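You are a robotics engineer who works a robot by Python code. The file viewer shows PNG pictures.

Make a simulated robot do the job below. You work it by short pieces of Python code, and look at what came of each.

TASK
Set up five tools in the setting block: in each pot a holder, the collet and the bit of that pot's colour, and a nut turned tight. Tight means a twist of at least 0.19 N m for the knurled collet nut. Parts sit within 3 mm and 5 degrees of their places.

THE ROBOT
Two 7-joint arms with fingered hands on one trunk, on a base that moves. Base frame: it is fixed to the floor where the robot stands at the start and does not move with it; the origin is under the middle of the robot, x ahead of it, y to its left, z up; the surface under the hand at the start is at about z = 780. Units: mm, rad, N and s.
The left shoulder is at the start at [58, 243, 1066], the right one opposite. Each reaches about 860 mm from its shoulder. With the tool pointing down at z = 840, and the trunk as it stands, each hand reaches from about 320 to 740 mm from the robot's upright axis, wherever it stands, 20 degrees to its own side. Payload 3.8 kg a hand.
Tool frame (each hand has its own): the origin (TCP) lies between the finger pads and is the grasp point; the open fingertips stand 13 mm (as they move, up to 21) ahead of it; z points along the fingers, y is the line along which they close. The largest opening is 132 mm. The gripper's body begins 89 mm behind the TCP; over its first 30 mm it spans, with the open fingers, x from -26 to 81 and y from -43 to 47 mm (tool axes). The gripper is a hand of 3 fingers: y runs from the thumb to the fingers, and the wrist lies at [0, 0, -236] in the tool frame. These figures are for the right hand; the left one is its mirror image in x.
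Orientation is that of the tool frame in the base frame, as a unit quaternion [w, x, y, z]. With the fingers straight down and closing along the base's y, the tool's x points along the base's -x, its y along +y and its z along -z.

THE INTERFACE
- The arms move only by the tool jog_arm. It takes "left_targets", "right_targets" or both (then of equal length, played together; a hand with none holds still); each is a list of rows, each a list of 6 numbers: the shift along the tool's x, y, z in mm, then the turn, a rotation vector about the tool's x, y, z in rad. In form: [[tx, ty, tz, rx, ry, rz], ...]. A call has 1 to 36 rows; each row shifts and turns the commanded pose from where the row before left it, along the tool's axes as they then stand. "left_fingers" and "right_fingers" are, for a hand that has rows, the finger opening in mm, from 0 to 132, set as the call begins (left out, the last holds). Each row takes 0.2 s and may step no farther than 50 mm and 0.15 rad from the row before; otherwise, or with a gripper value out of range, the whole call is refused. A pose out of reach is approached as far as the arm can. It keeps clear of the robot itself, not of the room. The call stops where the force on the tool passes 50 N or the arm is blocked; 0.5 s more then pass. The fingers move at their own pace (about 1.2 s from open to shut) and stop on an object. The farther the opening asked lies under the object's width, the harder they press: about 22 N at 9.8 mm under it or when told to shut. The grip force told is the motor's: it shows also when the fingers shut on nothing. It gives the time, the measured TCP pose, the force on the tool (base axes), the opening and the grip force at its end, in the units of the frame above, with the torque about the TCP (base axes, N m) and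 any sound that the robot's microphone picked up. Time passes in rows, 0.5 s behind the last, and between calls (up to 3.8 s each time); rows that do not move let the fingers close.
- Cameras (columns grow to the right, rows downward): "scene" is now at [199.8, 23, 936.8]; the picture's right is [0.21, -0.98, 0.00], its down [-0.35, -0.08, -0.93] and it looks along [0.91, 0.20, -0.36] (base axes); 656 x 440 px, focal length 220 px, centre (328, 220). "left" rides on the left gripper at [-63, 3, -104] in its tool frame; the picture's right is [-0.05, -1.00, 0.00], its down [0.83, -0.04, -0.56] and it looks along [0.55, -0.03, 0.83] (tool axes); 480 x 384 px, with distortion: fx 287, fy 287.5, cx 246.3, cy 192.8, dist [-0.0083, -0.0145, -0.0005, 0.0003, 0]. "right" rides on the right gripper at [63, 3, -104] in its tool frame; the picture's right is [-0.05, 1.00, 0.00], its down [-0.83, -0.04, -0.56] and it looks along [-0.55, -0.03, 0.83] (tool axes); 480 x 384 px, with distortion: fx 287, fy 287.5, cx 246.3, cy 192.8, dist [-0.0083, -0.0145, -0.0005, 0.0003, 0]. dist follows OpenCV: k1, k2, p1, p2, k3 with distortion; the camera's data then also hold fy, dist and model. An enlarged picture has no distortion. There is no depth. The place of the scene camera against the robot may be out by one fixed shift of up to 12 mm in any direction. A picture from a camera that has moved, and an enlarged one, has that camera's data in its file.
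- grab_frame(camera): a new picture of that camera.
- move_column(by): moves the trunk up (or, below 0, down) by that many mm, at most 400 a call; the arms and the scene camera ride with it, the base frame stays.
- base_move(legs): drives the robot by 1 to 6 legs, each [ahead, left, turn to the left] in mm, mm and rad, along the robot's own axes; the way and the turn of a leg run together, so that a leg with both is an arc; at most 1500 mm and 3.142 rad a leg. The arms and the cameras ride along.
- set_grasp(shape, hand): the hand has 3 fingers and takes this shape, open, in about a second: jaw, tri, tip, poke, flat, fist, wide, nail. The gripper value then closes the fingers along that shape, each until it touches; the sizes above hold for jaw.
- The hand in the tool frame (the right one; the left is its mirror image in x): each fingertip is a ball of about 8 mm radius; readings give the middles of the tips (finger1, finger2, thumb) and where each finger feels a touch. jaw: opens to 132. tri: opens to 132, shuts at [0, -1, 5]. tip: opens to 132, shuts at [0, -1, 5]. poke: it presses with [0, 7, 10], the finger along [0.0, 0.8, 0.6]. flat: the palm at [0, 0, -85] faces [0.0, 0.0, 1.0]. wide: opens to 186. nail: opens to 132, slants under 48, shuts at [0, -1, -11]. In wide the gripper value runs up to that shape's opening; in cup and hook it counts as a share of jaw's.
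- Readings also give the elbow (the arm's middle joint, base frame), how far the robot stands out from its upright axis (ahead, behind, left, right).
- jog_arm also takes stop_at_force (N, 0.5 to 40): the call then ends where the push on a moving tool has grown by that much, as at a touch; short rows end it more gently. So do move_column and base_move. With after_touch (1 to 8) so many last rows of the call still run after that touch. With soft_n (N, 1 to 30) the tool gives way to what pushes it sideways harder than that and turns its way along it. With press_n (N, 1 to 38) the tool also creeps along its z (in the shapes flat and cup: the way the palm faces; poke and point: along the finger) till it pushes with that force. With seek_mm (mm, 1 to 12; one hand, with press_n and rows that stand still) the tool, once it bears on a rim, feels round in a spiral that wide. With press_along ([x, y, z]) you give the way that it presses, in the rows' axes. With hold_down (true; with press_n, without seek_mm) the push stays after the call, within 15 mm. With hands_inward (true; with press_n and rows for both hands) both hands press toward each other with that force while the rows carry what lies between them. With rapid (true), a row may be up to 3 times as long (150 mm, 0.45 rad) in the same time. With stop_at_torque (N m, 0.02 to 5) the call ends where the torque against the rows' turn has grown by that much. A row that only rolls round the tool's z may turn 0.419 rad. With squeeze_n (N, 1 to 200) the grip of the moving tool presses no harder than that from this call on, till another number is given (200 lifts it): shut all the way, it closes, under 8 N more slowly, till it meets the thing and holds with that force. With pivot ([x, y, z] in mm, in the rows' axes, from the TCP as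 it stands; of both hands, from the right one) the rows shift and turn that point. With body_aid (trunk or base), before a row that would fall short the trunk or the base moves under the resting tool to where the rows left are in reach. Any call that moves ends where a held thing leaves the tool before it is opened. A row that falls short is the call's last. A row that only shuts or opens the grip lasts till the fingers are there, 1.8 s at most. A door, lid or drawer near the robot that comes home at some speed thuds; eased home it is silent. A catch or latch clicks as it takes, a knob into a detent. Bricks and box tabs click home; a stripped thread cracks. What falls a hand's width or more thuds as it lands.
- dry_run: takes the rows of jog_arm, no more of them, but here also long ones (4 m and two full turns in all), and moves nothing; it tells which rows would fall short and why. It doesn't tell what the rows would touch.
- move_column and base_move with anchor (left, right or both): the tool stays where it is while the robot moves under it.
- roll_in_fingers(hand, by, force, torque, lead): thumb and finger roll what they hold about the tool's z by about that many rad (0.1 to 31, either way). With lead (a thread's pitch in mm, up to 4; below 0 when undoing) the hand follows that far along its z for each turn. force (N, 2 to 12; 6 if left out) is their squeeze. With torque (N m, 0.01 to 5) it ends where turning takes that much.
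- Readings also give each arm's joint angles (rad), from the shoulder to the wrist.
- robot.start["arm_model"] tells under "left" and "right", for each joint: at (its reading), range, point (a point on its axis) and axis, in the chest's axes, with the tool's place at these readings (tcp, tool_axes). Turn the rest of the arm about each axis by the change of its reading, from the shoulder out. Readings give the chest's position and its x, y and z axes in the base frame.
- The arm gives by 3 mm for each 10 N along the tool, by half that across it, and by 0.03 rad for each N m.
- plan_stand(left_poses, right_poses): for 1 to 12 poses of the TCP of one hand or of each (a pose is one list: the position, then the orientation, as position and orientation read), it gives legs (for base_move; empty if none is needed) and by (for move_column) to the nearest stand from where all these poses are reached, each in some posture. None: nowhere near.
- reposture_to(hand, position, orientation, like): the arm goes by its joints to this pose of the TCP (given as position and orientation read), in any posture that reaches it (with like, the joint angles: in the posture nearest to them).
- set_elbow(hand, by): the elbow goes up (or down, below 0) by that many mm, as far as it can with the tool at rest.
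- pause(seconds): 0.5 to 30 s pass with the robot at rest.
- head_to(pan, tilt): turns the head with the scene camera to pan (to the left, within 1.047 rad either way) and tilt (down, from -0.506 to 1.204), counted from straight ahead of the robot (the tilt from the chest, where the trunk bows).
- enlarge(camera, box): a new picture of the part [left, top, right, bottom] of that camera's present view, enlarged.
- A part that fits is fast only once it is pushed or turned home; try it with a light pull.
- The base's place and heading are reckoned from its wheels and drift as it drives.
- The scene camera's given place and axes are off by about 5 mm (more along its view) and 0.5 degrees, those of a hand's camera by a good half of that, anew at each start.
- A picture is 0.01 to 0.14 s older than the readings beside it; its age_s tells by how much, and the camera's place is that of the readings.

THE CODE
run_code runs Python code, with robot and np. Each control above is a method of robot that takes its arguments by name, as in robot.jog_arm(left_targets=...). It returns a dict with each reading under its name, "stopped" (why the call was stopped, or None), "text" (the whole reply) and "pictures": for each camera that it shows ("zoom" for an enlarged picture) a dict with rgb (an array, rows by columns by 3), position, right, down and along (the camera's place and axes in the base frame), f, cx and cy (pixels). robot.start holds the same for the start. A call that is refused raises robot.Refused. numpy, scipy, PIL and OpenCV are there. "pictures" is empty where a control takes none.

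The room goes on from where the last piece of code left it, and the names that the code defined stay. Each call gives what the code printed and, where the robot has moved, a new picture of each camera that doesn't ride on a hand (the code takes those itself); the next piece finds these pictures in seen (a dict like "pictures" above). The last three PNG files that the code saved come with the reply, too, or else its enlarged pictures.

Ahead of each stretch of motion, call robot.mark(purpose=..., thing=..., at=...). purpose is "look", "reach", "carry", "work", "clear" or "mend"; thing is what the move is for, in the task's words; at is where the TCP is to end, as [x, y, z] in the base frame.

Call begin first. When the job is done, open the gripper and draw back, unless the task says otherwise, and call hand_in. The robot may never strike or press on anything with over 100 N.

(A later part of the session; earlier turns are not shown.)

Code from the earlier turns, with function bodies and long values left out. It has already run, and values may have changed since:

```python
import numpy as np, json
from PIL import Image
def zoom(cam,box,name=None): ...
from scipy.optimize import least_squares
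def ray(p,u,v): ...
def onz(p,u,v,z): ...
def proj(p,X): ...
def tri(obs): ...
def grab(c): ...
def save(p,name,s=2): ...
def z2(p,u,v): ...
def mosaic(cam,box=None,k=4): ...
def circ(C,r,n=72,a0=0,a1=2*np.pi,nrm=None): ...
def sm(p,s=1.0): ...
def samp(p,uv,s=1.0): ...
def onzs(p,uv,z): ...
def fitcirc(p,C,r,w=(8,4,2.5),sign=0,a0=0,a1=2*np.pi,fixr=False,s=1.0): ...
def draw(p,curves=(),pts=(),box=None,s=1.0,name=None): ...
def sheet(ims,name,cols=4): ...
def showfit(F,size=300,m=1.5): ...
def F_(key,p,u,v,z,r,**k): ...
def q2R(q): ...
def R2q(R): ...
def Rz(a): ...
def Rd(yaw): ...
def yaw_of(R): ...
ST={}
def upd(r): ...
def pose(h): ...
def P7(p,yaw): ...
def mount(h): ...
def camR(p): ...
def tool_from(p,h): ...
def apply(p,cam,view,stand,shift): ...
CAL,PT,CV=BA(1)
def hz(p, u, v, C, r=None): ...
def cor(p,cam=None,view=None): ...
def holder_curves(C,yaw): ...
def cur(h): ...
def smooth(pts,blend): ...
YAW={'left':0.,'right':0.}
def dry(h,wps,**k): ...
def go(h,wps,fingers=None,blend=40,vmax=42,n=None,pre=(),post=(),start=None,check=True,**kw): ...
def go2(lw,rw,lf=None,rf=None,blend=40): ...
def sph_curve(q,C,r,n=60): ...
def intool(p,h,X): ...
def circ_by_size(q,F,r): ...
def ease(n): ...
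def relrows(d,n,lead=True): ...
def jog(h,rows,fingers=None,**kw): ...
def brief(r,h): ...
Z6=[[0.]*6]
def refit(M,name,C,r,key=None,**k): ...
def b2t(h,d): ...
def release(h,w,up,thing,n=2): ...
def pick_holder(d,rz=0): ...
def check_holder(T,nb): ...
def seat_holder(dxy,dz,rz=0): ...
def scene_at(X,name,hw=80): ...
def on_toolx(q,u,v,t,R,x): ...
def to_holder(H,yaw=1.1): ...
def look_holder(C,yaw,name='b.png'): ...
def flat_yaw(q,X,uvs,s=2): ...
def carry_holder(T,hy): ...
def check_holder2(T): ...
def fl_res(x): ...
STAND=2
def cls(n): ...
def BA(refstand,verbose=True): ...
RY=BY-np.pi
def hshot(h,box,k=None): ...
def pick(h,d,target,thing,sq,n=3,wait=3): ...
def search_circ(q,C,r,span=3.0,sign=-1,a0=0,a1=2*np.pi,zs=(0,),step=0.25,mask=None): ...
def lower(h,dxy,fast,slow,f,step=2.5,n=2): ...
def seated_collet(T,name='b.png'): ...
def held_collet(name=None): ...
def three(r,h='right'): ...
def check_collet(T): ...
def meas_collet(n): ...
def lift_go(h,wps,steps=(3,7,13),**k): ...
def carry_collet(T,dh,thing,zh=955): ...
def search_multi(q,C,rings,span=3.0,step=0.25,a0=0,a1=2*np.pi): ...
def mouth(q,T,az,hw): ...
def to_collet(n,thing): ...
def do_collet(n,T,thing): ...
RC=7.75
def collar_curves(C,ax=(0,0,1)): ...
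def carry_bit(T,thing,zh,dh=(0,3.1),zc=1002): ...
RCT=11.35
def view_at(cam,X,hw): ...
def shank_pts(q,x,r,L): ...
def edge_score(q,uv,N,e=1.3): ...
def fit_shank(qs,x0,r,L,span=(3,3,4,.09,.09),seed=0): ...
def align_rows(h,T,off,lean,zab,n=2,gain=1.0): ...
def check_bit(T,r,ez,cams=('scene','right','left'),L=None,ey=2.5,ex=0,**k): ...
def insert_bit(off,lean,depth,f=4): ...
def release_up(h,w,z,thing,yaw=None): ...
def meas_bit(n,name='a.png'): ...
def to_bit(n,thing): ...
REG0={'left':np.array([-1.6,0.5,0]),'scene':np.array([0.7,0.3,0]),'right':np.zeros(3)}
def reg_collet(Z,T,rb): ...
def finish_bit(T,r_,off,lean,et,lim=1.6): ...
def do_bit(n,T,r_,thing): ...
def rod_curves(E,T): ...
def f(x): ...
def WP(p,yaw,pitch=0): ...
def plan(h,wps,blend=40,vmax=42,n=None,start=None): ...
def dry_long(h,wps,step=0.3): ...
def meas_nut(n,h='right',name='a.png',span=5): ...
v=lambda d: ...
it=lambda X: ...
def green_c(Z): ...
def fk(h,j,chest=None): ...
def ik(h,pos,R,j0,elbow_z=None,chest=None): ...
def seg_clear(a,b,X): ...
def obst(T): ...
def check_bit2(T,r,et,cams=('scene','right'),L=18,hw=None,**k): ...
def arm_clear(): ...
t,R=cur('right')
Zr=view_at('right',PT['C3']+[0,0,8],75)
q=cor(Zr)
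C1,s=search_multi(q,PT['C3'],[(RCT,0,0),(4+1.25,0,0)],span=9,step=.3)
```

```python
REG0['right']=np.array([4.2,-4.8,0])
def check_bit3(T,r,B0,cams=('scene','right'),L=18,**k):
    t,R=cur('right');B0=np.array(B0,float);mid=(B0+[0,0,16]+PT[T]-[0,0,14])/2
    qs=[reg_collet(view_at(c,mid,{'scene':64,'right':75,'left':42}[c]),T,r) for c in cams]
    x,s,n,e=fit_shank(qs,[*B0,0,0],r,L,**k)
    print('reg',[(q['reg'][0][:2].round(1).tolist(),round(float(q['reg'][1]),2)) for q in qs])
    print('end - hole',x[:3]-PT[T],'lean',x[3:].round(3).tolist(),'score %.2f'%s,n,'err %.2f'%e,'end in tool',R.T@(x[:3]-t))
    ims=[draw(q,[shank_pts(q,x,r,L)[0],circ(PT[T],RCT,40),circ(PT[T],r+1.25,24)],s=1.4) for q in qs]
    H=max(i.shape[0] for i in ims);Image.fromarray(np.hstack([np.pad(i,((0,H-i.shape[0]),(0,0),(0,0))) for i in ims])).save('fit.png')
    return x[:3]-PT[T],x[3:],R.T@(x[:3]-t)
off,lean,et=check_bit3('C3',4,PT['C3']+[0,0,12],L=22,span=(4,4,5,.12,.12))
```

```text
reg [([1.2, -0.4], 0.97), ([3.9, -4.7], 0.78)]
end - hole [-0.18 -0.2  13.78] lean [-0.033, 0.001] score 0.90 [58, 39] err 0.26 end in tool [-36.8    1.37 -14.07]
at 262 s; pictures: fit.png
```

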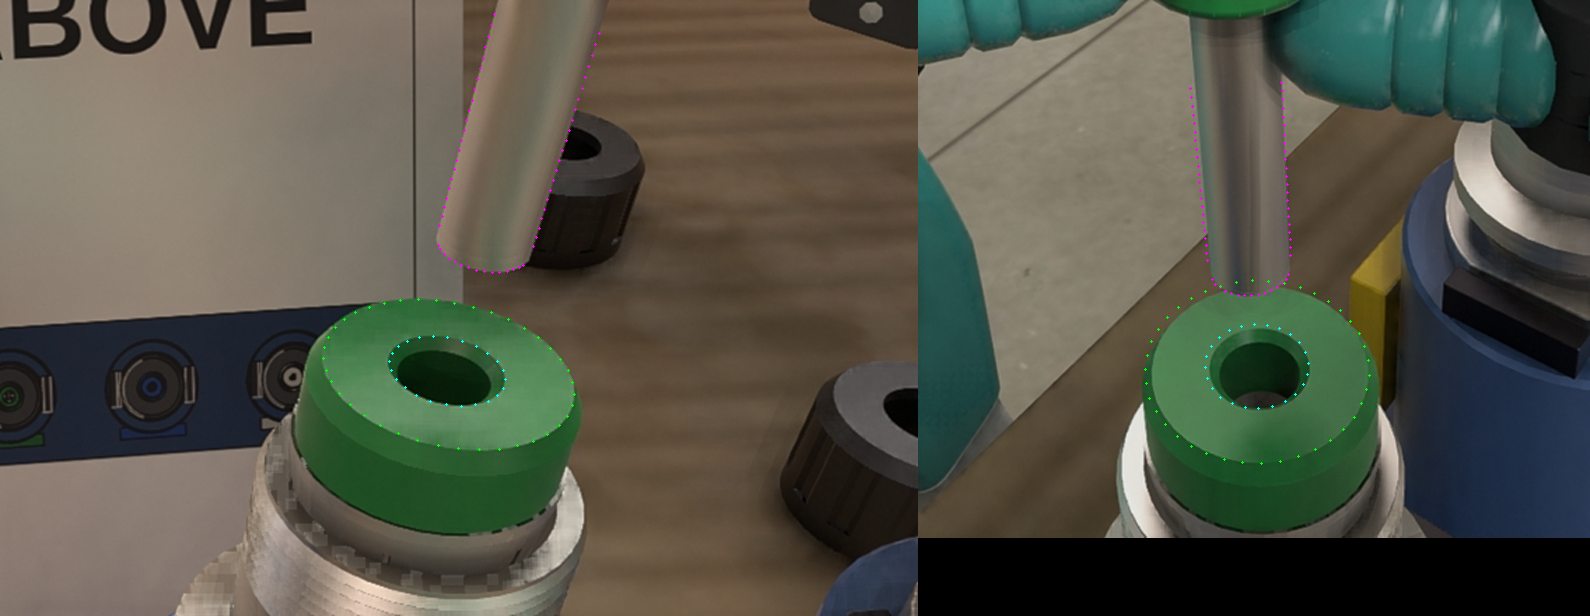

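```python
def reg3(Z,T,rb,c0):
    q=cor(Z);C=PT[T];o=q['position'];best=[]
    v=(C+c0-o);v=v/np.linalg.norm(v)
    for d in np.arange(-6,12.1,1.5):
        C1,s=search_multi(q,C+c0+v*d,[(RCT,0,0),(rb+1.25,0,0)],span=1.2,step=.15);best.append((s,d,C1))
    print([(round(float(b[0]),2),float(b[1])) for b in best])
    s,d,C1=max(best,key=lambda b:b[0]);q['position']=q['position']-C1+C;q['reg']=(C1-C,s,0);return q
t,R=cur('right');mid=PT['C3']+[0,0,8]
Zs=view_at('scene',mid,64);Zr=view_at('right',mid,75)
qs=[reg_collet(Zs,'C3',4),reg3(Zr,'C3',4,np.array([4.2,-4.8,0]))];print(qs[1]['reg'])
x,s,n,e=fit_shank(qs,[*(PT['C3']+[0,0,13.5]),0,0],4,22,span=(2,2,3,.08,.08));print(x[:3]-PT['C3'],x[3:].round(3).tolist(),s,n,e)
ims=[draw(q,[shank_pts(q,x,4,22)[0],circ(PT['C3'],RCT,40),circ(PT['C3'],5.25,24)],s=1.4) for q in qs]
H=max(i.shape[0] for i in ims);Image.fromarray(np.hstack([np.pad(i,((0,H-i.shape[0]),(0,0),(0,0))) for i in ims])).save('fit.png')
arm_clear()
```

```text
[(0.54, -6.0), (0.55, -4.5), (0.63, -3.0), (0.7, -1.5), (0.81, 0.0), (0.9, 1.5), (0.93, 3.0), (0.94, 4.5), (0.94, 6.0), (0.93, 7.5), (0.87, 9.0), (0.75, 10.5), (0.68, 12.0)]
(array([ 2.33, -2.74, -3.46]), np.float32(0.9437126), 0)
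[-0.63 -0.02 14.07] [-0.019, -0.004] 0.9489717483520508 [56, 59] 0.29115409733182757
forearm axis to T4/T5: 58 elbow [ 293. -204.  923.] j7 -2.913
at 262 s; pictures: fit.png
```

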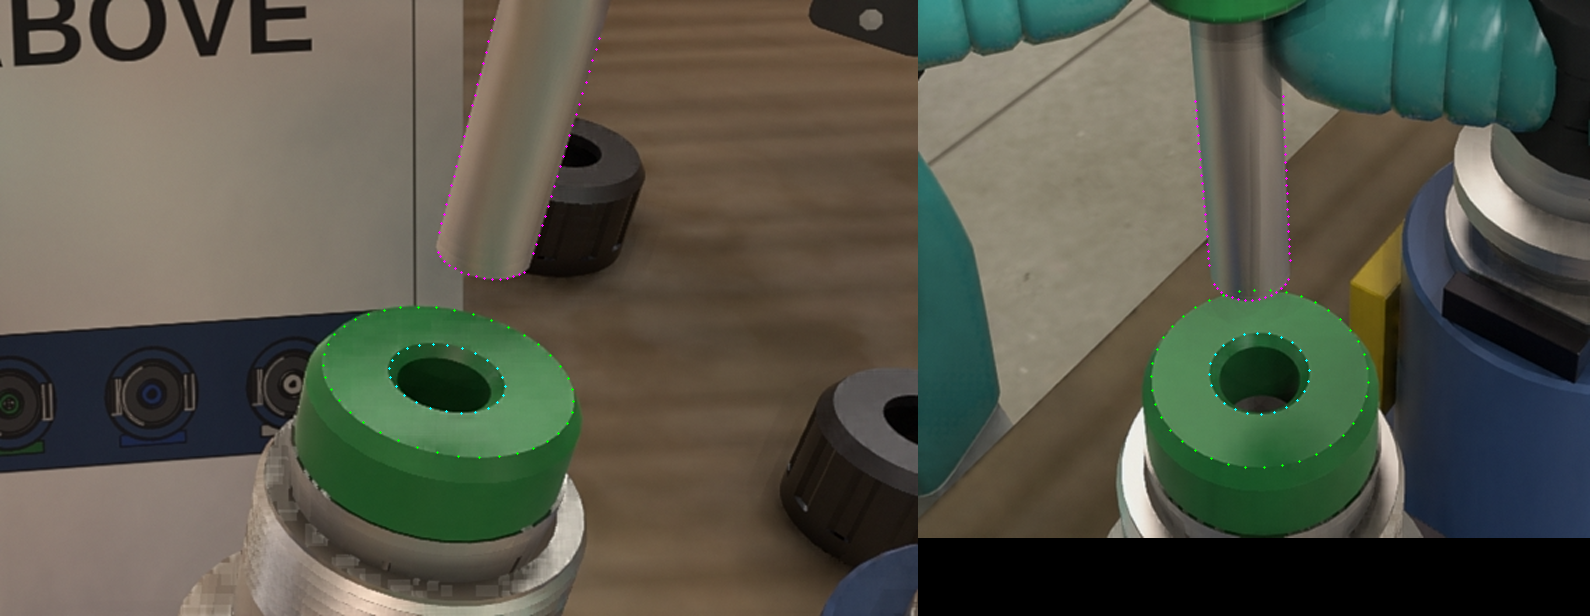

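```python
off=x[:3]-PT['C3'];lean=x[3:]
j0=np.array(ST['right_joint angles']);p0,R0,P0=fk('right',j0)
O=np.vstack([circ(PT[T],12.5,16) for T in('C4','C5')]+[circ(PT[T],16,16) for T in('P4','P5')]+[circ(PT[T]+[0,0,20],23,16) for T in('T4','T5')])
print(P0.round(0))
for dz in(0,-14,-29):
    for ez in(None,923,900):
        j,e,P=ik('right',p0+[0,0,dz],R0,j0,elbow_z=ez)
        print(dz,ez,round(e,2),j.round(2),P[3].round(0),P[5].round(0),'clear %.0f'%min(seg_clear(P[4],P[5],X) for X in O),'hand %.0f'%min(seg_clear(P[5],p0+[0,0,dz]-R0[:,2]*100,X) for X in O))
Image.fromarray(grab('scene')['rgb']).resize((1312,880)).save('a.png')
```

```text
[[ 102.  -11. 1171.]
 [ 131.  -73. 1172.]
 [ 172. -118. 1096.]
 [ 293. -204.  923.]
 [ 377. -151.  923.]
 [ 523.  -18.  969.]
 [ 484.   21.  972.]]
0 None 0.0 [ 0.44  0.63 -0.25  1.74 -0.82  1.59 -2.91] [ 293. -204.  923.] [523. -18. 969.] clear 58 hand 64
0 923 0.0 [ 0.44  0.63 -0.25  1.74 -0.82  1.59 -2.91] [ 292. -203.  923.] [523. -18. 969.] clear 58 hand 64
0 900 0.0 [ 0.42  0.49 -0.11  1.74 -0.93  1.7  -2.81] [ 276. -173.  900.] [523. -18. 969.] clear 40 hand 64
-14 None 0.0 [ 0.43  0.62 -0.26  1.71 -0.83  1.6  -2.95] [ 289. -202.  920.] [523. -18. 955.] clear 54 hand 55
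-14 923 0.0 [ 0.44  0.64 -0.28  1.71 -0.82  1.59 -2.96] [ 291. -205.  923.] [523. -18. 955.] clear 56 hand 55
-14 900 0.0 [ 0.41  0.5  -0.14  1.71 -0.93  1.71 -2.86] [ 274. -176.  900.] [523. -18. 955.] clear 39 hand 55
-29 None 0.0 [ 0.42  0.61 -0.27  1.68 -0.85  1.62 -2.99] [ 286. -200.  917.] [523. -18. 940.] clear 51 hand 48
-29 923 0.01 [ 0.43  0.63 -0.3   1.68 -0.83  1.6  -3.  ] [ 289. -204.  921.] [523. -18. 940.] clear 53 hand 48
-29 900 0.0 [ 0.4   0.51 -0.17  1.68 -0.94  1.71 -2.91] [ 273. -178.  900.] [523. -18. 940.] clear 38 hand 48
at 262 s; pictures: a.png
```

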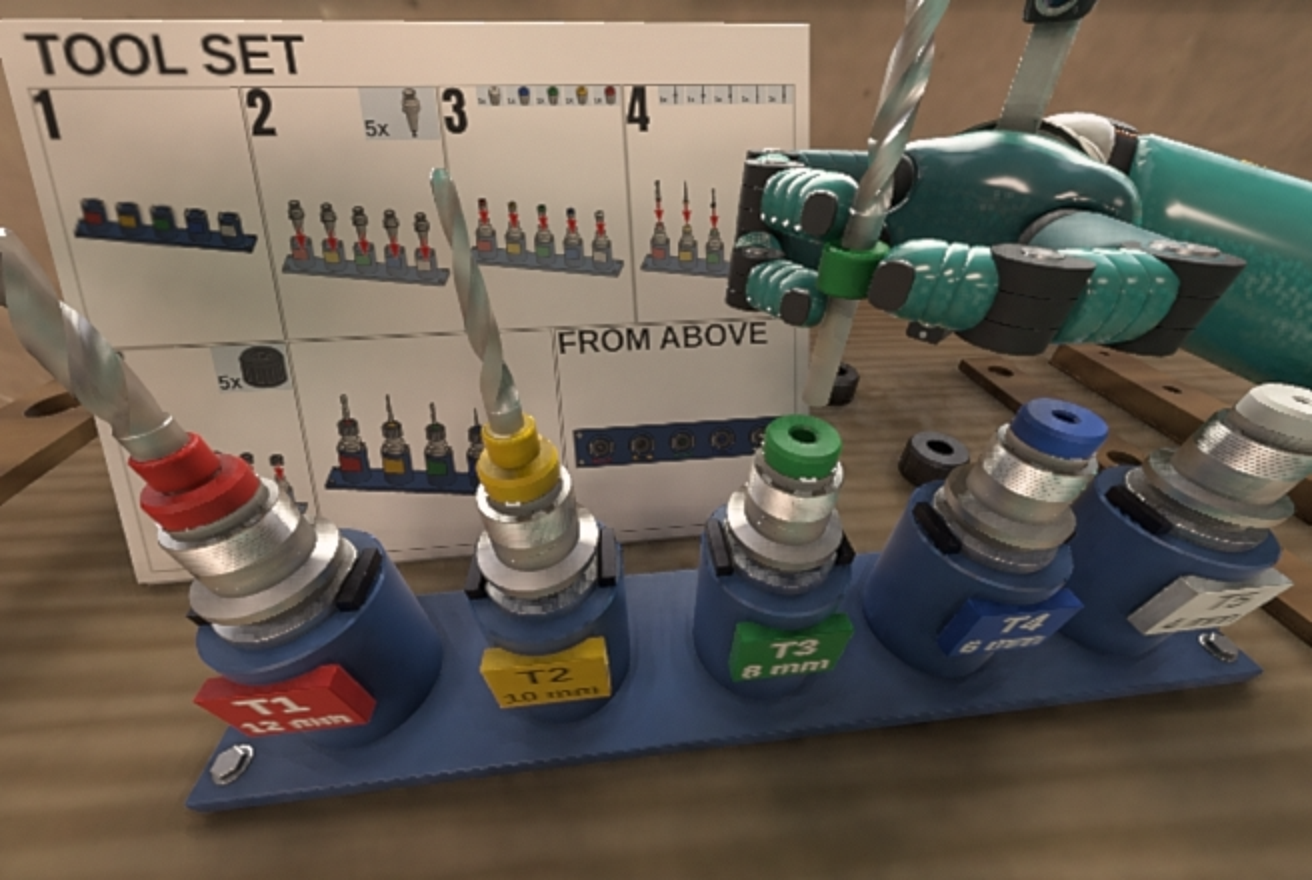

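```python
REG0['right']=np.zeros(3)
t,R=cur('right');v=lambda d:np.r_[R.T@np.array(d,float),0,0,0].tolist()
robot.mark(purpose='carry',thing='green bit',at=[float(t[0]+.6),float(t[1]),float(t[2]-27)])
rows=[v([0.6,0,-4]),v([0,0,-5]),v([0,0,-3]),v([0,0,-2]),v([0,0,-2]),v([0,0,-3]),v([0,0,-4]),v([0,0,-4])]
print(robot.dry_run(right_targets=rows)['text'][:300])
r=jog('right',rows,stop_at_force=3.5);print(r['right_touch'] if 'right_touch' in r else None);arm_clear()
scene_at(PT['C3']+[0,0,15],'a.png',64);Image.fromarray(grab('right')['rgb']).resize((960,768)).save('b.png')
```

```text
every row is in reach
right fingertips at the last pose, as now bent (base frame): [[375.0, 149.0, 968.0], [374.0, 150.0, 944.0], [357.0, 131.0, 956.0]]
right t 263.8 pos [359.  150.2 955.2] yaw -0.798 lean [-0.697, 0.714] F [0.5, 1.1, -0.1] M [0.0, -0.01, 0.03] w 8.0 gf 4.2 stopped None
   | right_touch: [[8.9, 4.8, -11.9], [-10.2, 6.1, -10.6], [-0.4, -7.6, -11.8]]
[[8.9, 4.8, -11.9], [-10.2, 6.1, -10.6], [-0.4, -7.6, -11.8]]
forearm axis to T4/T5: 51 elbow [ 286. -200.  918.] j7 -2.981
at 264 s; pictures: scene, a.png, b.png
```

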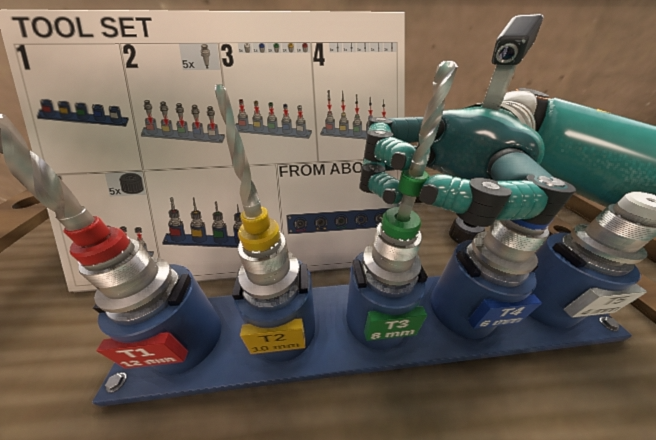

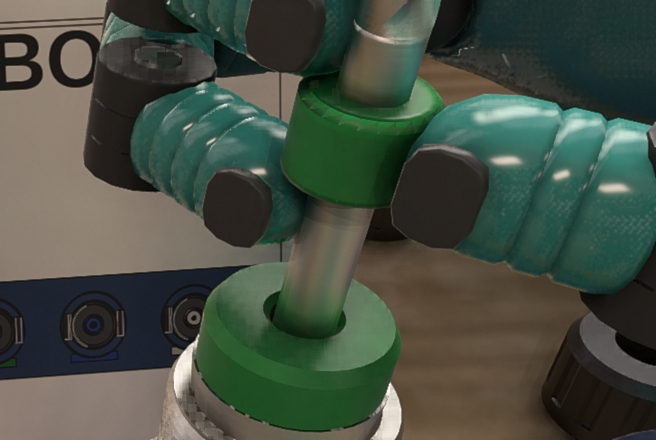

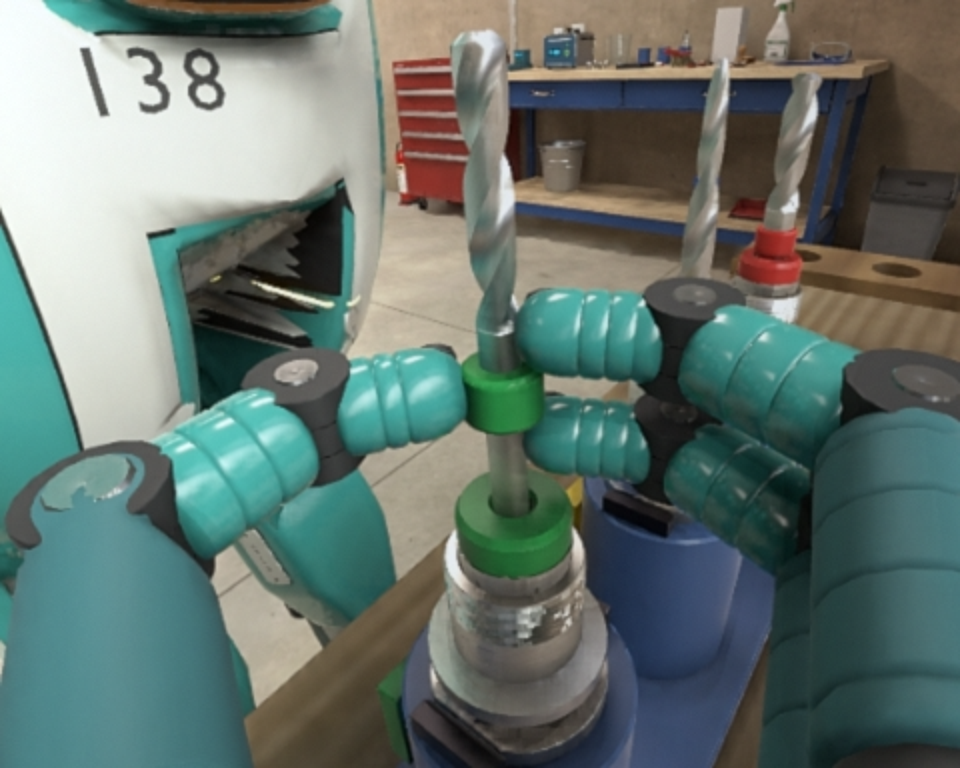

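```python
p,_=pose('right');robot.mark(purpose='clear',thing='green bit',at=p.tolist())
r=jog('right',Z6*2,fingers=30);print(r['right_fingertips'],r.get('heard'))
scene_at(PT['C3']+[0,0,15],'a.png',64);Image.fromarray(grab('right')['rgb']).resize((960,768)).save('b.png')
```

```text
right t 265.4 pos [359.  150.1 955.5] yaw -0.798 lean [-0.697, 0.714] F [-0.4, 0.0, 0.8] M [-0.03, 0.02, 0.0] w 27.5 gf 0.1 stopped None
[[12.4, 22.5, -11.8], [-12.5, 22.3, -10.8], [-0.5, -26.2, -12.0]] None
at 265 s; pictures: scene, a.png, b.png
```

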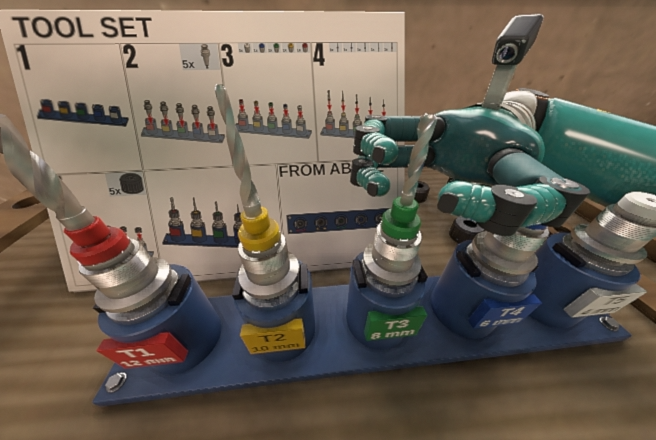

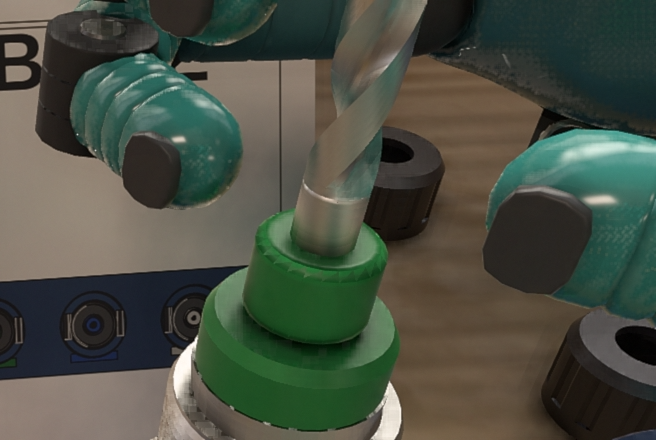

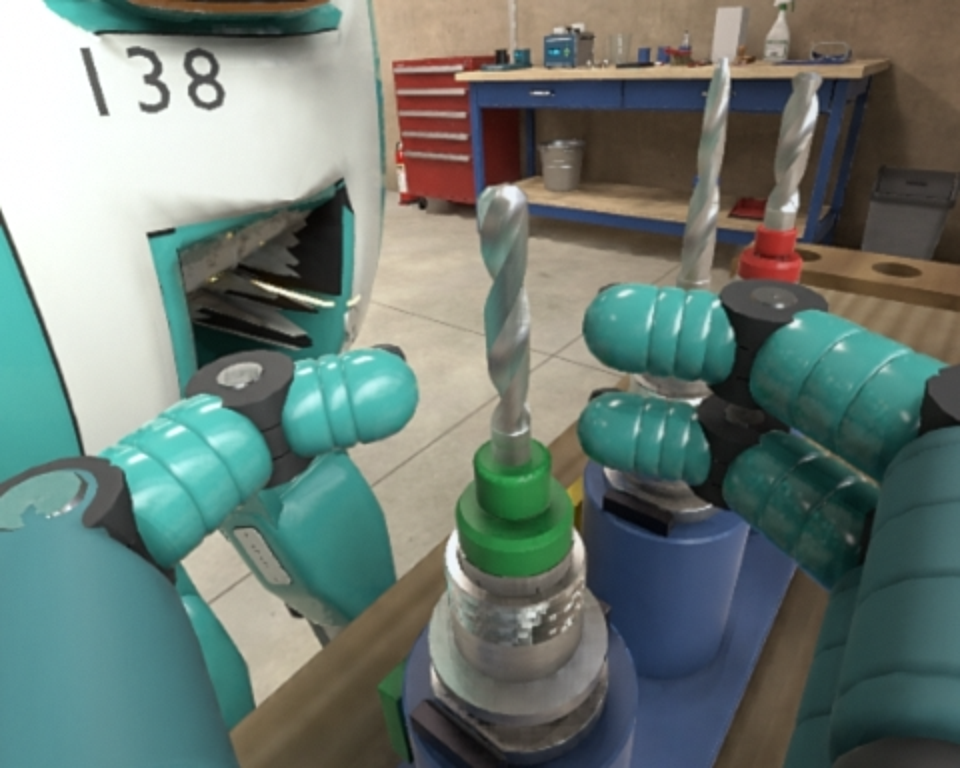

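```python
print(RC,RCT,YAW)
p0,R0=cur('right');zb=-R0[:,2];zb[2]=0;pit=np.pi/2+.06;yw=YAW['right']
w1=[WP(p0+[0,0,14]+zb*6,yw,pit),WP(p0+[0,0,50]+zb*36,yw,pit-.1),WP(p0+[0,0,90]+zb*55,yw-.1,pit-.35)]
rows,X=plan('right',w1,blend=[8,20],vmax=32);print(np.round(X,2));print(robot.dry_run(right_targets=rows)['text'][:400])
```

```text
7.75 11.35 {'left': 1.69, 'right': -0.8}
[[ 362.38  147.1   966.24   -0.8     1.17    1.13]
 [ 373.65  135.54  987.32   -0.8     1.13    1.1 ]
 [ 384.42  124.49 1008.5    -0.82    1.09    1.03]
 [ 390.6   118.15 1025.15   -0.85    1.05    0.93]
 [ 395.5   113.13 1039.94   -0.89    1.02    0.83]
 [ 397.19  111.39 1045.06   -0.9     1.      0.8 ]]
every row is in reach
right fingertips at the last pose, as now bent (base frame): [[420.0, 119.0, 1061.0], [424.0, 114.0, 1038.0], [385.0, 86.0, 1050.0]]
at 265 s; pictures: scene
```

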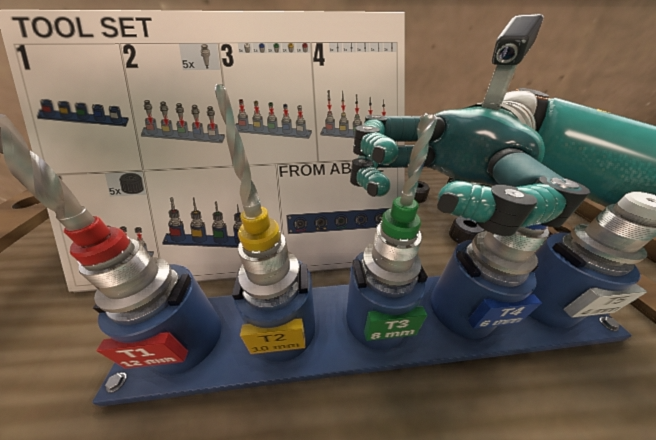

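```python
robot.mark(purpose='clear',thing='green bit',at=[float(x) for x in w1[-1][:3]])
r=go('right',w1,blend=[8,20],vmax=32);arm_clear()
G=PT['bB']-Rd(RY)@np.array([0,2.5,0])+[0.3,0,0]
robot.mark(purpose='reach',thing='blue bit',at=[float(G[0]),float(G[1]),832.])
r=upd(robot.set_grasp(shape='tri',hand='right'));brief(r,'right')
w2=[WP([415,-20,1045],-1.55,.55),[440,-170,1010,-2.45,0,0],[G[0],G[1],950,RY],[G[0],G[1],853,RY]]
rows,X=plan('right',w2,blend=[50,60,24],vmax=46);print(np.round(X,2));print(robot.dry_run(right_targets=rows)['text'][:600])
```

```text
right t 267.0 pos [ 395.7  110.8 1045.4] yaw -0.895 lean [-0.6, 0.748] F [0.1, 0.6, -0.1] M [-0.03, -0.01, -0.03] w 27.5 gf 0.0 stopped None
forearm axis to T4/T5: 168 elbow [ 336. -252.  996.] j7 -2.662
right t 267.9 pos [ 395.7  110.9 1045.2] yaw -0.893 lean [-0.602, 0.747] F [-0.4, 0.2, -0.7] M [0.0, 0.01, 0.0] w 131.5 gf 0.0 stopped None
[[ 397.31  104.63 1045.37   -0.93    0.98    0.76]
 [ 399.46   89.48 1045.32   -1.      0.92    0.67]
 [ 401.61   74.33 1045.28   -1.08    0.87    0.58]
 [ 403.76   59.18 1045.23   -1.16    0.82    0.49]
 [ 405.91   44.04 1045.19   -1.23    0.77    0.4 ]
 [ 408.06   28.88 1045.14   -1.31    0.72    0.31]
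 [ 410.32   13.21 1044.79   -1.39    0.66    0.22]
 [ 412.78   -3.43 1043.8    -1.47    0.61    0.14]
 [ 415.45  -20.98 1042.06   -1.57    0.54    0.08]
 [ 418.32  -39.24 1039.49   -1.67    0.48    0.04]
 [ 421.32  -57.83 1036.03   -1.78    0.41    0.01]
 [ 424.38  -76.3  1031.86   -1.89    0.34    0.01]
 [ 427.45  -94.71 1027.57   -2.      0.28    0.01]
 [ 430.52 -113.12 1023.26   -2.11    0.21    0.  ]
 [ 433.61 -132.05 1018.33   -2.22    0.14    0.  ]
 [ 436.76 -152.01 1012.07   -2.34    0.09    0.  ]
 [ 439.94 -173.09 1004.25   -2.46    0.04    0.  ]
 [ 443.13 -195.39  994.46   -2.59    0.01    0.  ]
 [ 446.27 -218.77  982.47   -2.71    0.      0.  ]
 [ 449.35 -242.68  969.03   -2.84    0.      0.  ]
 [ 452.43 -266.61  953.21   -2.97    0.      0.  ]
 [ 453.7  -276.45  912.36   -3.03    0.      0.  ]
 [ 453.7  -276.45  868.26   -3.03    0.      0.  ]
 [ 453.7  -276.45  853.     -3.03    0.      0.  ]]
every row is in reach
right fingertips at the last pose, as now bent (base frame): [[474.0, -349.0, 849.0], [450.0, -352.0, 848.0], [445.0, -204.0, 849.0]]
at 268 s; pictures: scene
```

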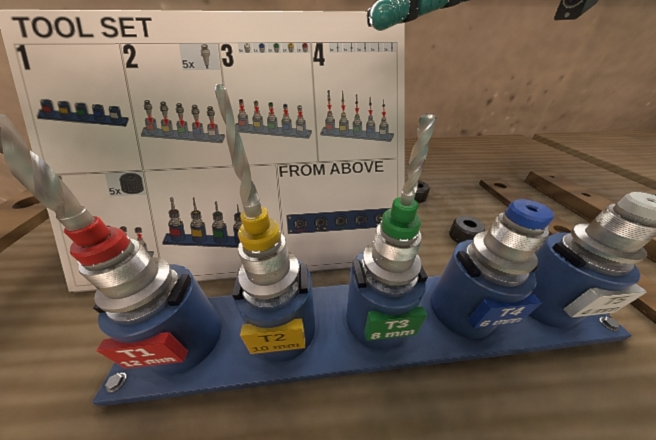

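```python
r=go('right',w2,blend=[50,60,24],vmax=46,fingers=32)
d=meas_bit('bB');print(r['right_fingertips'],r['right_joint angles'],r['right_elbow'])
Image.fromarray(grab('right')['rgb']).resize((960,768)).save('b.png')
```

```text
right t 273.0 pos [ 454.3 -277.9  854. ] yaw -3.031 lean [0.004, 0.0] F [-0.3, -1.2, 0.3] M [0.0, -0.03, -0.02] w 32.9 gf 0.1 stopped None
collar top [ 454.88 -278.19  833.5 ] [1.19 0.74 0.  ] score 0.91 err 0.41 in tool [ 1.77  1.71 19.84]
[[12.7, 24.4, 4.1], [-12.1, 24.7, 4.7], [-1.1, -25.4, 3.5]] [-0.349, 1.375, 0.33, 1.929, -1.761, 1.459, -1.19] [179.2, -395.2, 1127.7]
at 273 s; pictures: scene, a.png, b.png
```

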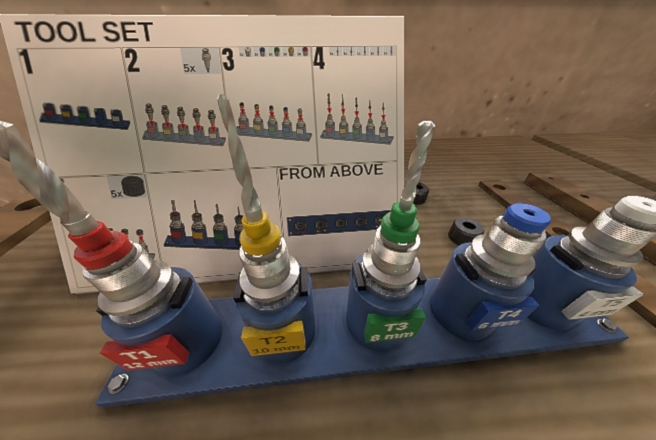

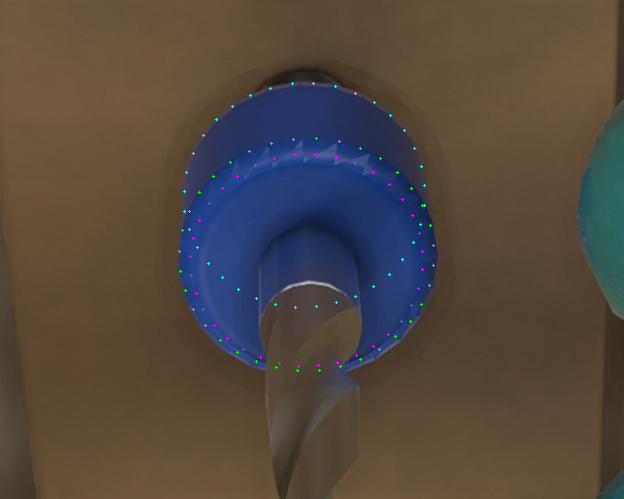

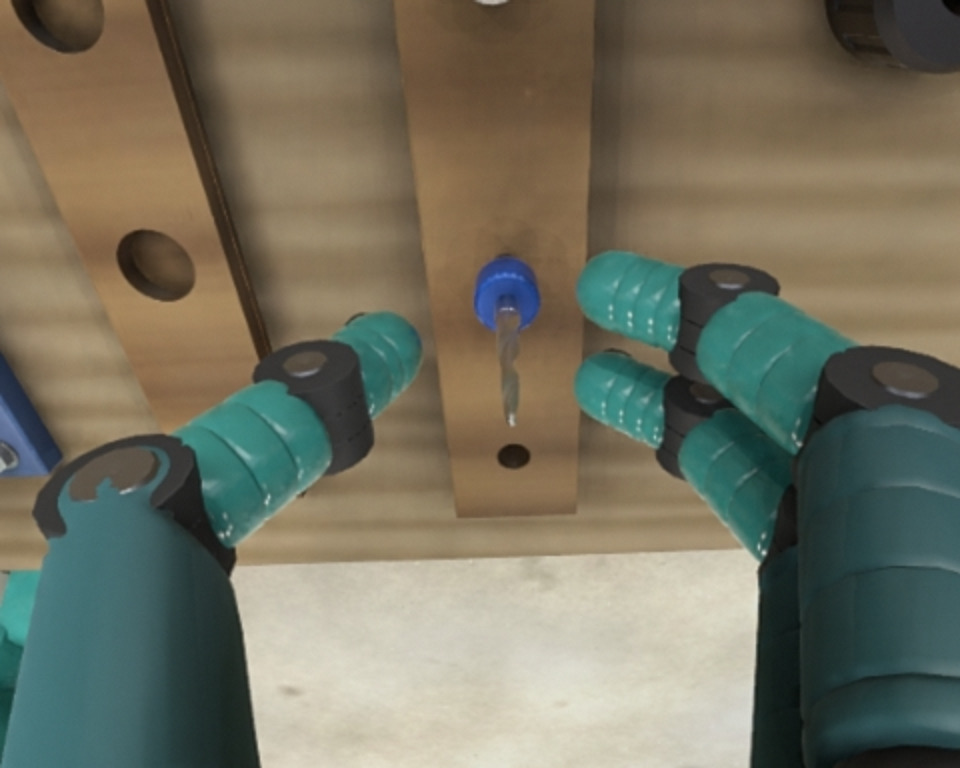

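```python
p,R=pose('right');s=np.array(d)-np.array([0.3,2.6,-1.1])
robot.mark(purpose='reach',thing='blue bit',at=(p+R@s).tolist())
r=jog('right',relrows(s,3));print(r['right_fingertips'])
def meas_collar(n,name='a.png'):
    Z=view_at('right',PT[n]-[0,0,4],48);q=cor(Z);y=YAW['right']+np.pi;o=q['position']
    C,s=search_multi(q,PT[n]-[0,0,9.8],[(RC,0,0),(RC,9.0,0)],span=4,a0=y-1.45,a1=y+1.45,step=.2)
    v=(C+[0,0,5]-o);v/=np.linalg.norm(v);B=[]
    for dd in np.arange(-9,9.1,1.5):
        C1,s1=search_multi(q,C+v*dd,[(RC,0,0),(RC,9.0,0)],span=.6,a0=y-1.7,a1=y+1.7,step=.1);B.append((round(float(s1),2),float(dd)))
    F=fitcirc(q,C,RC,w=(3,2),sign=0,a0=y-1.45,a1=y+1.45,fixr=True);X=F['C']+[0,0,9.8];d=intool(Z,'right',X)
    print('collar top',X,'score %.2f'%s,'err %.2f'%F['err'],'in tool',d,B)
    t,R=tool_from(Z,'right');tips=[t+R@np.array(x) for x in ST['right_fingertips']]
    def ball(c):
        v=c-o;v/=np.linalg.norm(v);a=np.cross(v,[1,0,0]);a/=np.linalg.norm(a);b=np.cross(v,a);an=np.linspace(0,6.28,40)
        return c+8*(np.outer(np.cos(an),a)+np.outer(np.sin(an),b))
    draw(q,collar_curves(X),s=1.0,name=name)
    Z2=view_at('right',PT[n]-[0,0,4],110);draw(cor(Z2),[ball(c) for c in tips]+collar_curves(X),s=1.3,name='b.png')
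    return d
d=meas_collar('bB')
```

```text
right t 273.9 pos [ 454.8 -275.3  833.9] yaw -3.031 lean [0.004, 0.0] F [0.1, -0.3, -0.2] M [0.05, 0.01, 0.01] w 32.9 gf 0.2 stopped None
[[12.7, 24.4, 4.1], [-12.1, 24.7, 4.7], [-1.1, -25.4, 3.5]]
collar top [ 457.15 -278.37  833.5 ] score 0.94 err 0.35 in tool [ 1.67  3.47 -1.55] [(0.65, -9.0), (0.7, -7.5), (0.76, -6.0), (0.84, -4.5), (0.91, -3.0), (0.94, -1.5), (0.94, 0.0), (0.93, 1.5), (0.92, 3.0), (0.88, 4.5), (0.85, 6.0), (0.81, 7.5), (0.79, 9.0)]
at 274 s; pictures: scene, a.png, b.png
```

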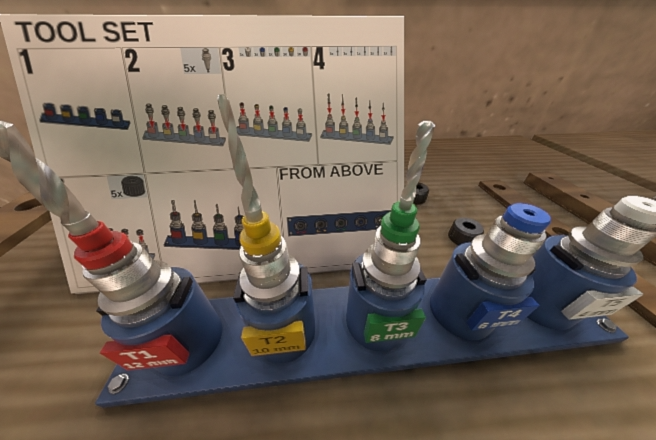

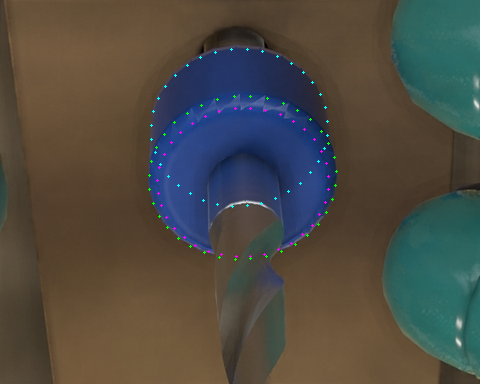

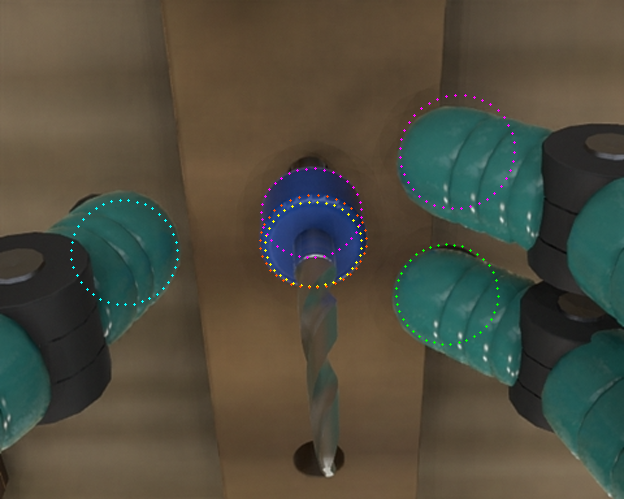

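```python
def fit_ball(h,tip,side,r=8.,name=None,fixr=True,half=1.35):
    P=dict(grab(h),stand=STAND);q0=cor(P,h);t,R=tool_from(P,h);c=t+R@np.array(tip,float)
    Z=view_at(h,c,40);q=cor(Z);o=q['position'];t,R=tool_from(Z,h);c=t+R@np.array(tip,float)
    v=c-o;D=np.linalg.norm(v);v/=D;a=-side*R[:,1];a=a-v*(a@v);a/=np.linalg.norm(a);b=np.cross(v,a)
    an=np.linspace(-half,half,50)+0.0;U=np.outer(np.cos(an),a)+np.outer(np.sin(an),b);x=np.array([0,0,r])
    for w in(2.2,1.0,.5):
        s=np.arange(-w,w+.01,.04);X=c+a*x[0]+b*x[1]+U[:,None]*(x[2]+s)[None,:,None]
        I=samp(q,proj(q,X.reshape(-1,3)).reshape(len(an),-1,2));G=I[...,1]+I[...,2]-2*I[...,0];g=-np.gradient(G,axis=1);k=g.argmax(1)
        E=np.c_[x[0]+np.cos(an)*(x[2]+s[k]),x[1]+np.sin(an)*(x[2]+s[k])]
        x=least_squares(lambda x:np.r_[np.hypot(*(E-x[:2]).T)-x[2],(x[2]-r)*(10 if fixr else 0)],x,loss='cauchy',f_scale=.12).x
    C=c+a*x[0]+b*x[1];ct=R.T@(C-t);vt=R.T@(C-o);ct=ct+vt*(tip[2]-ct[2])/vt[2]
    im=draw(q,[C+U*x[2]],s=.9);return ct,x[2],im
ims=[]
for tip,side in(([12,24.5,5],1),([-12,24.5,5],1),([0,-25.4,4],-1)):
    for fx in(True,False):
        ct,rr,im=fit_ball('right',tip,side,fixr=fx);print(tip,ct,'r %.2f'%rr)
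    ims.append(im)
Image.fromarray(np.hstack(ims)).save('a.png')
print(pose('right')[0],tool_from(grab('right'),'right')[0])
```

```text
[12, 24.5, 5] [10.9  24.19  5.  ] r 8.00
[12, 24.5, 5] [10.92 24.11  5.  ] r 7.93
[-12, 24.5, 5] [-12.95  24.18   5.  ] r 8.00
[-12, 24.5, 5] [-12.97  24.09   5.  ] r 7.92
[0, -25.4, 4] [ -0.94 -25.     4.  ] r 8.00
[0, -25.4, 4] [ -1.22 -26.76   4.  ] r 9.55
[ 454.8 -275.3  833.9] [ 455.11 -275.12  831.95]
at 274 s; pictures: a.png
```

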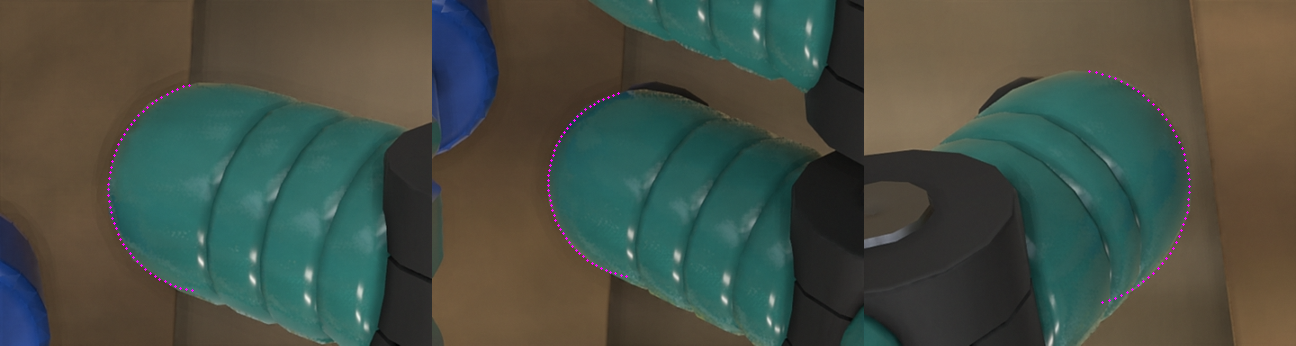

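```python
r=jog('right',[[2.4,1.1,0,0,0,0]])
d=meas_collar('bB');print(pose('right')[0],tool_from(grab('right'),'right')[0])
def ray_x(d,z):
    o=np.array([63,3,-104.]);v=d-o;return d+v*(z-d[2])/v[2]
print('if top at z=-0.7:',ray_x(d,-0.7))
```

```text
right t 274.4 pos [ 457.7 -276.6  833.3] yaw -3.031 lean [0.004, 0.0] F [-1.5, -0.2, 0.5] M [0.0, 0.02, 0.0] w 32.9 gf 0.1 stopped None
collar top [ 455.47 -278.39  833.5 ] score 0.92 err 0.41 in tool [-1.84  2.65  0.58] [(0.76, -9.0), (0.86, -7.5), (0.92, -6.0), (0.94, -4.5), (0.94, -3.0), (0.93, -1.5), (0.92, 0.0), (0.88, 1.5), (0.85, 3.0), (0.81, 4.5), (0.78, 6.0), (0.76, 7.5), (0.73, 9.0)]
[ 457.7 -276.6  833.3] [ 457.   -275.55  834.09]
if top at z=-0.7: [-1.05  2.65 -0.7 ]
at 274 s; pictures: scene, a.png, b.png
```

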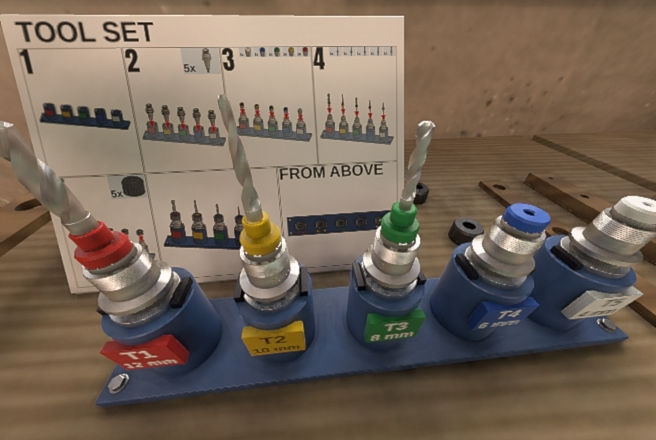

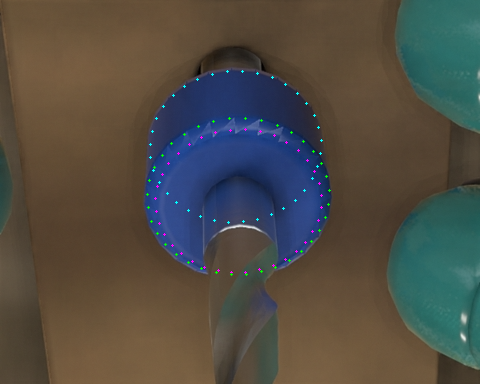

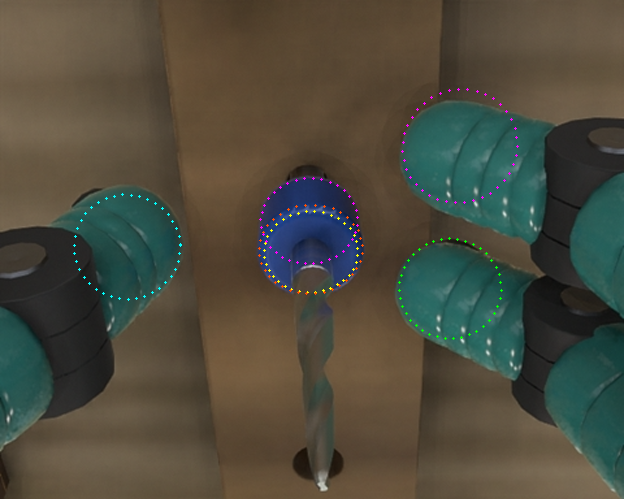

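```python
r=jog('right',Z6*6,fingers=0,squeeze_n=8);print(r['right_fingertips'],three(r))
d=meas_collar('bB');print(ray_x(d,-0.7))
```

```text
right t 277.1 pos [ 457.5 -276.7  833.2] yaw -3.031 lean [0.004, 0.0] F [0.1, -0.2, 0.2] M [0.03, -0.01, 0.03] w 7.6 gf 6.2 stopped None
   | right_touch: [[5.7, 3.1, 3.5], [-8.0, 7.7, 4.1], [-2.2, -6.1, 3.7]]
[[11.5, 4.5, 3.1], [-11.9, 13.7, 4.0], [-0.2, -12.3, 3.3]] True
collar top [ 451.01 -282.6   833.5 ] score 0.49 err 0.69 in tool [-6.51  6.23  0.56] [(0.46, -9.0), (0.47, -7.5), (0.47, -6.0), (0.48, -4.5), (0.48, -3.0), (0.49, -1.5), (0.51, 0.0), (0.5, 1.5), (0.5, 3.0), (0.48, 4.5), (0.48, 6.0), (0.46, 7.5), (0.45, 9.0)]
[-5.67  6.19 -0.7 ]
at 277 s; pictures: scene, a.png, b.png
```

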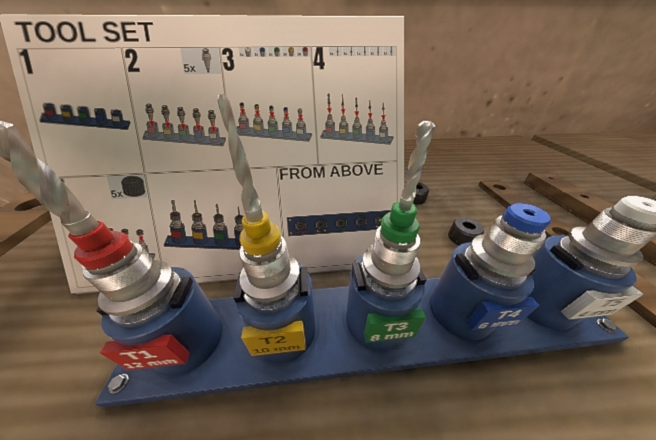

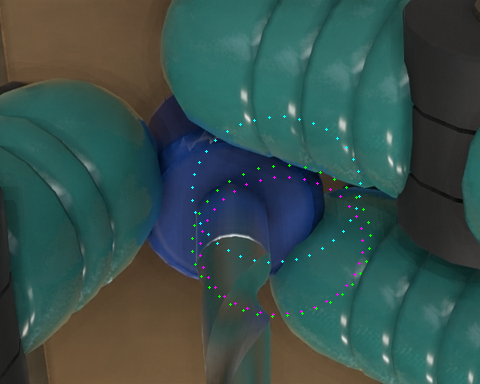

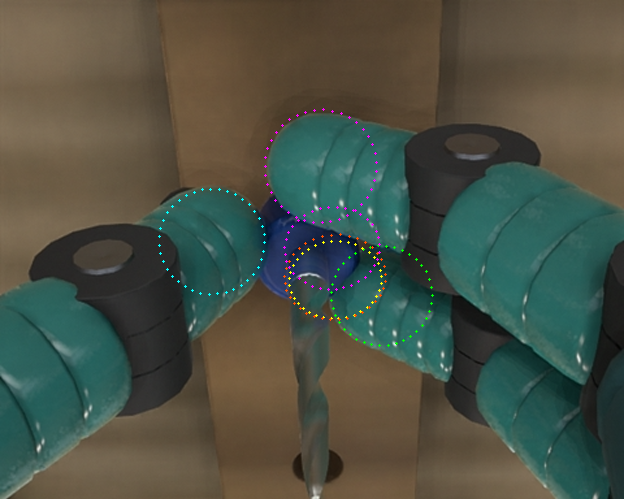

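```python
ims=[];B=[]
for tip,side in(([12,4.5,3.5],1),([-12,13.7,4.0],1),([0,-14,3.3],-1)):
    ct,rr,im=fit_ball('right',tip,side,r=8 if side>0 else 9.5,half=1.0);print(tip,ct);ims.append(im);B.append(ct)
Image.fromarray(np.hstack(ims)).save('a.png')
Z=view_at('right',PT['bB']+[0,0,2],50);q=cor(Z);t,R=tool_from(Z,'right')
Image.fromarray(Z['rgb']).resize((960,768),Image.BICUBIC).save('b.png');ZB=Z
```

```text
[12, 4.5, 3.5] [11.13  4.83  3.5 ]
[-12, 13.7, 4.0] [-11.44  13.18   4.  ]
[0, -14, 3.3] [ -0.95 -13.38   3.3 ]
at 277 s; pictures: a.png, b.png
```

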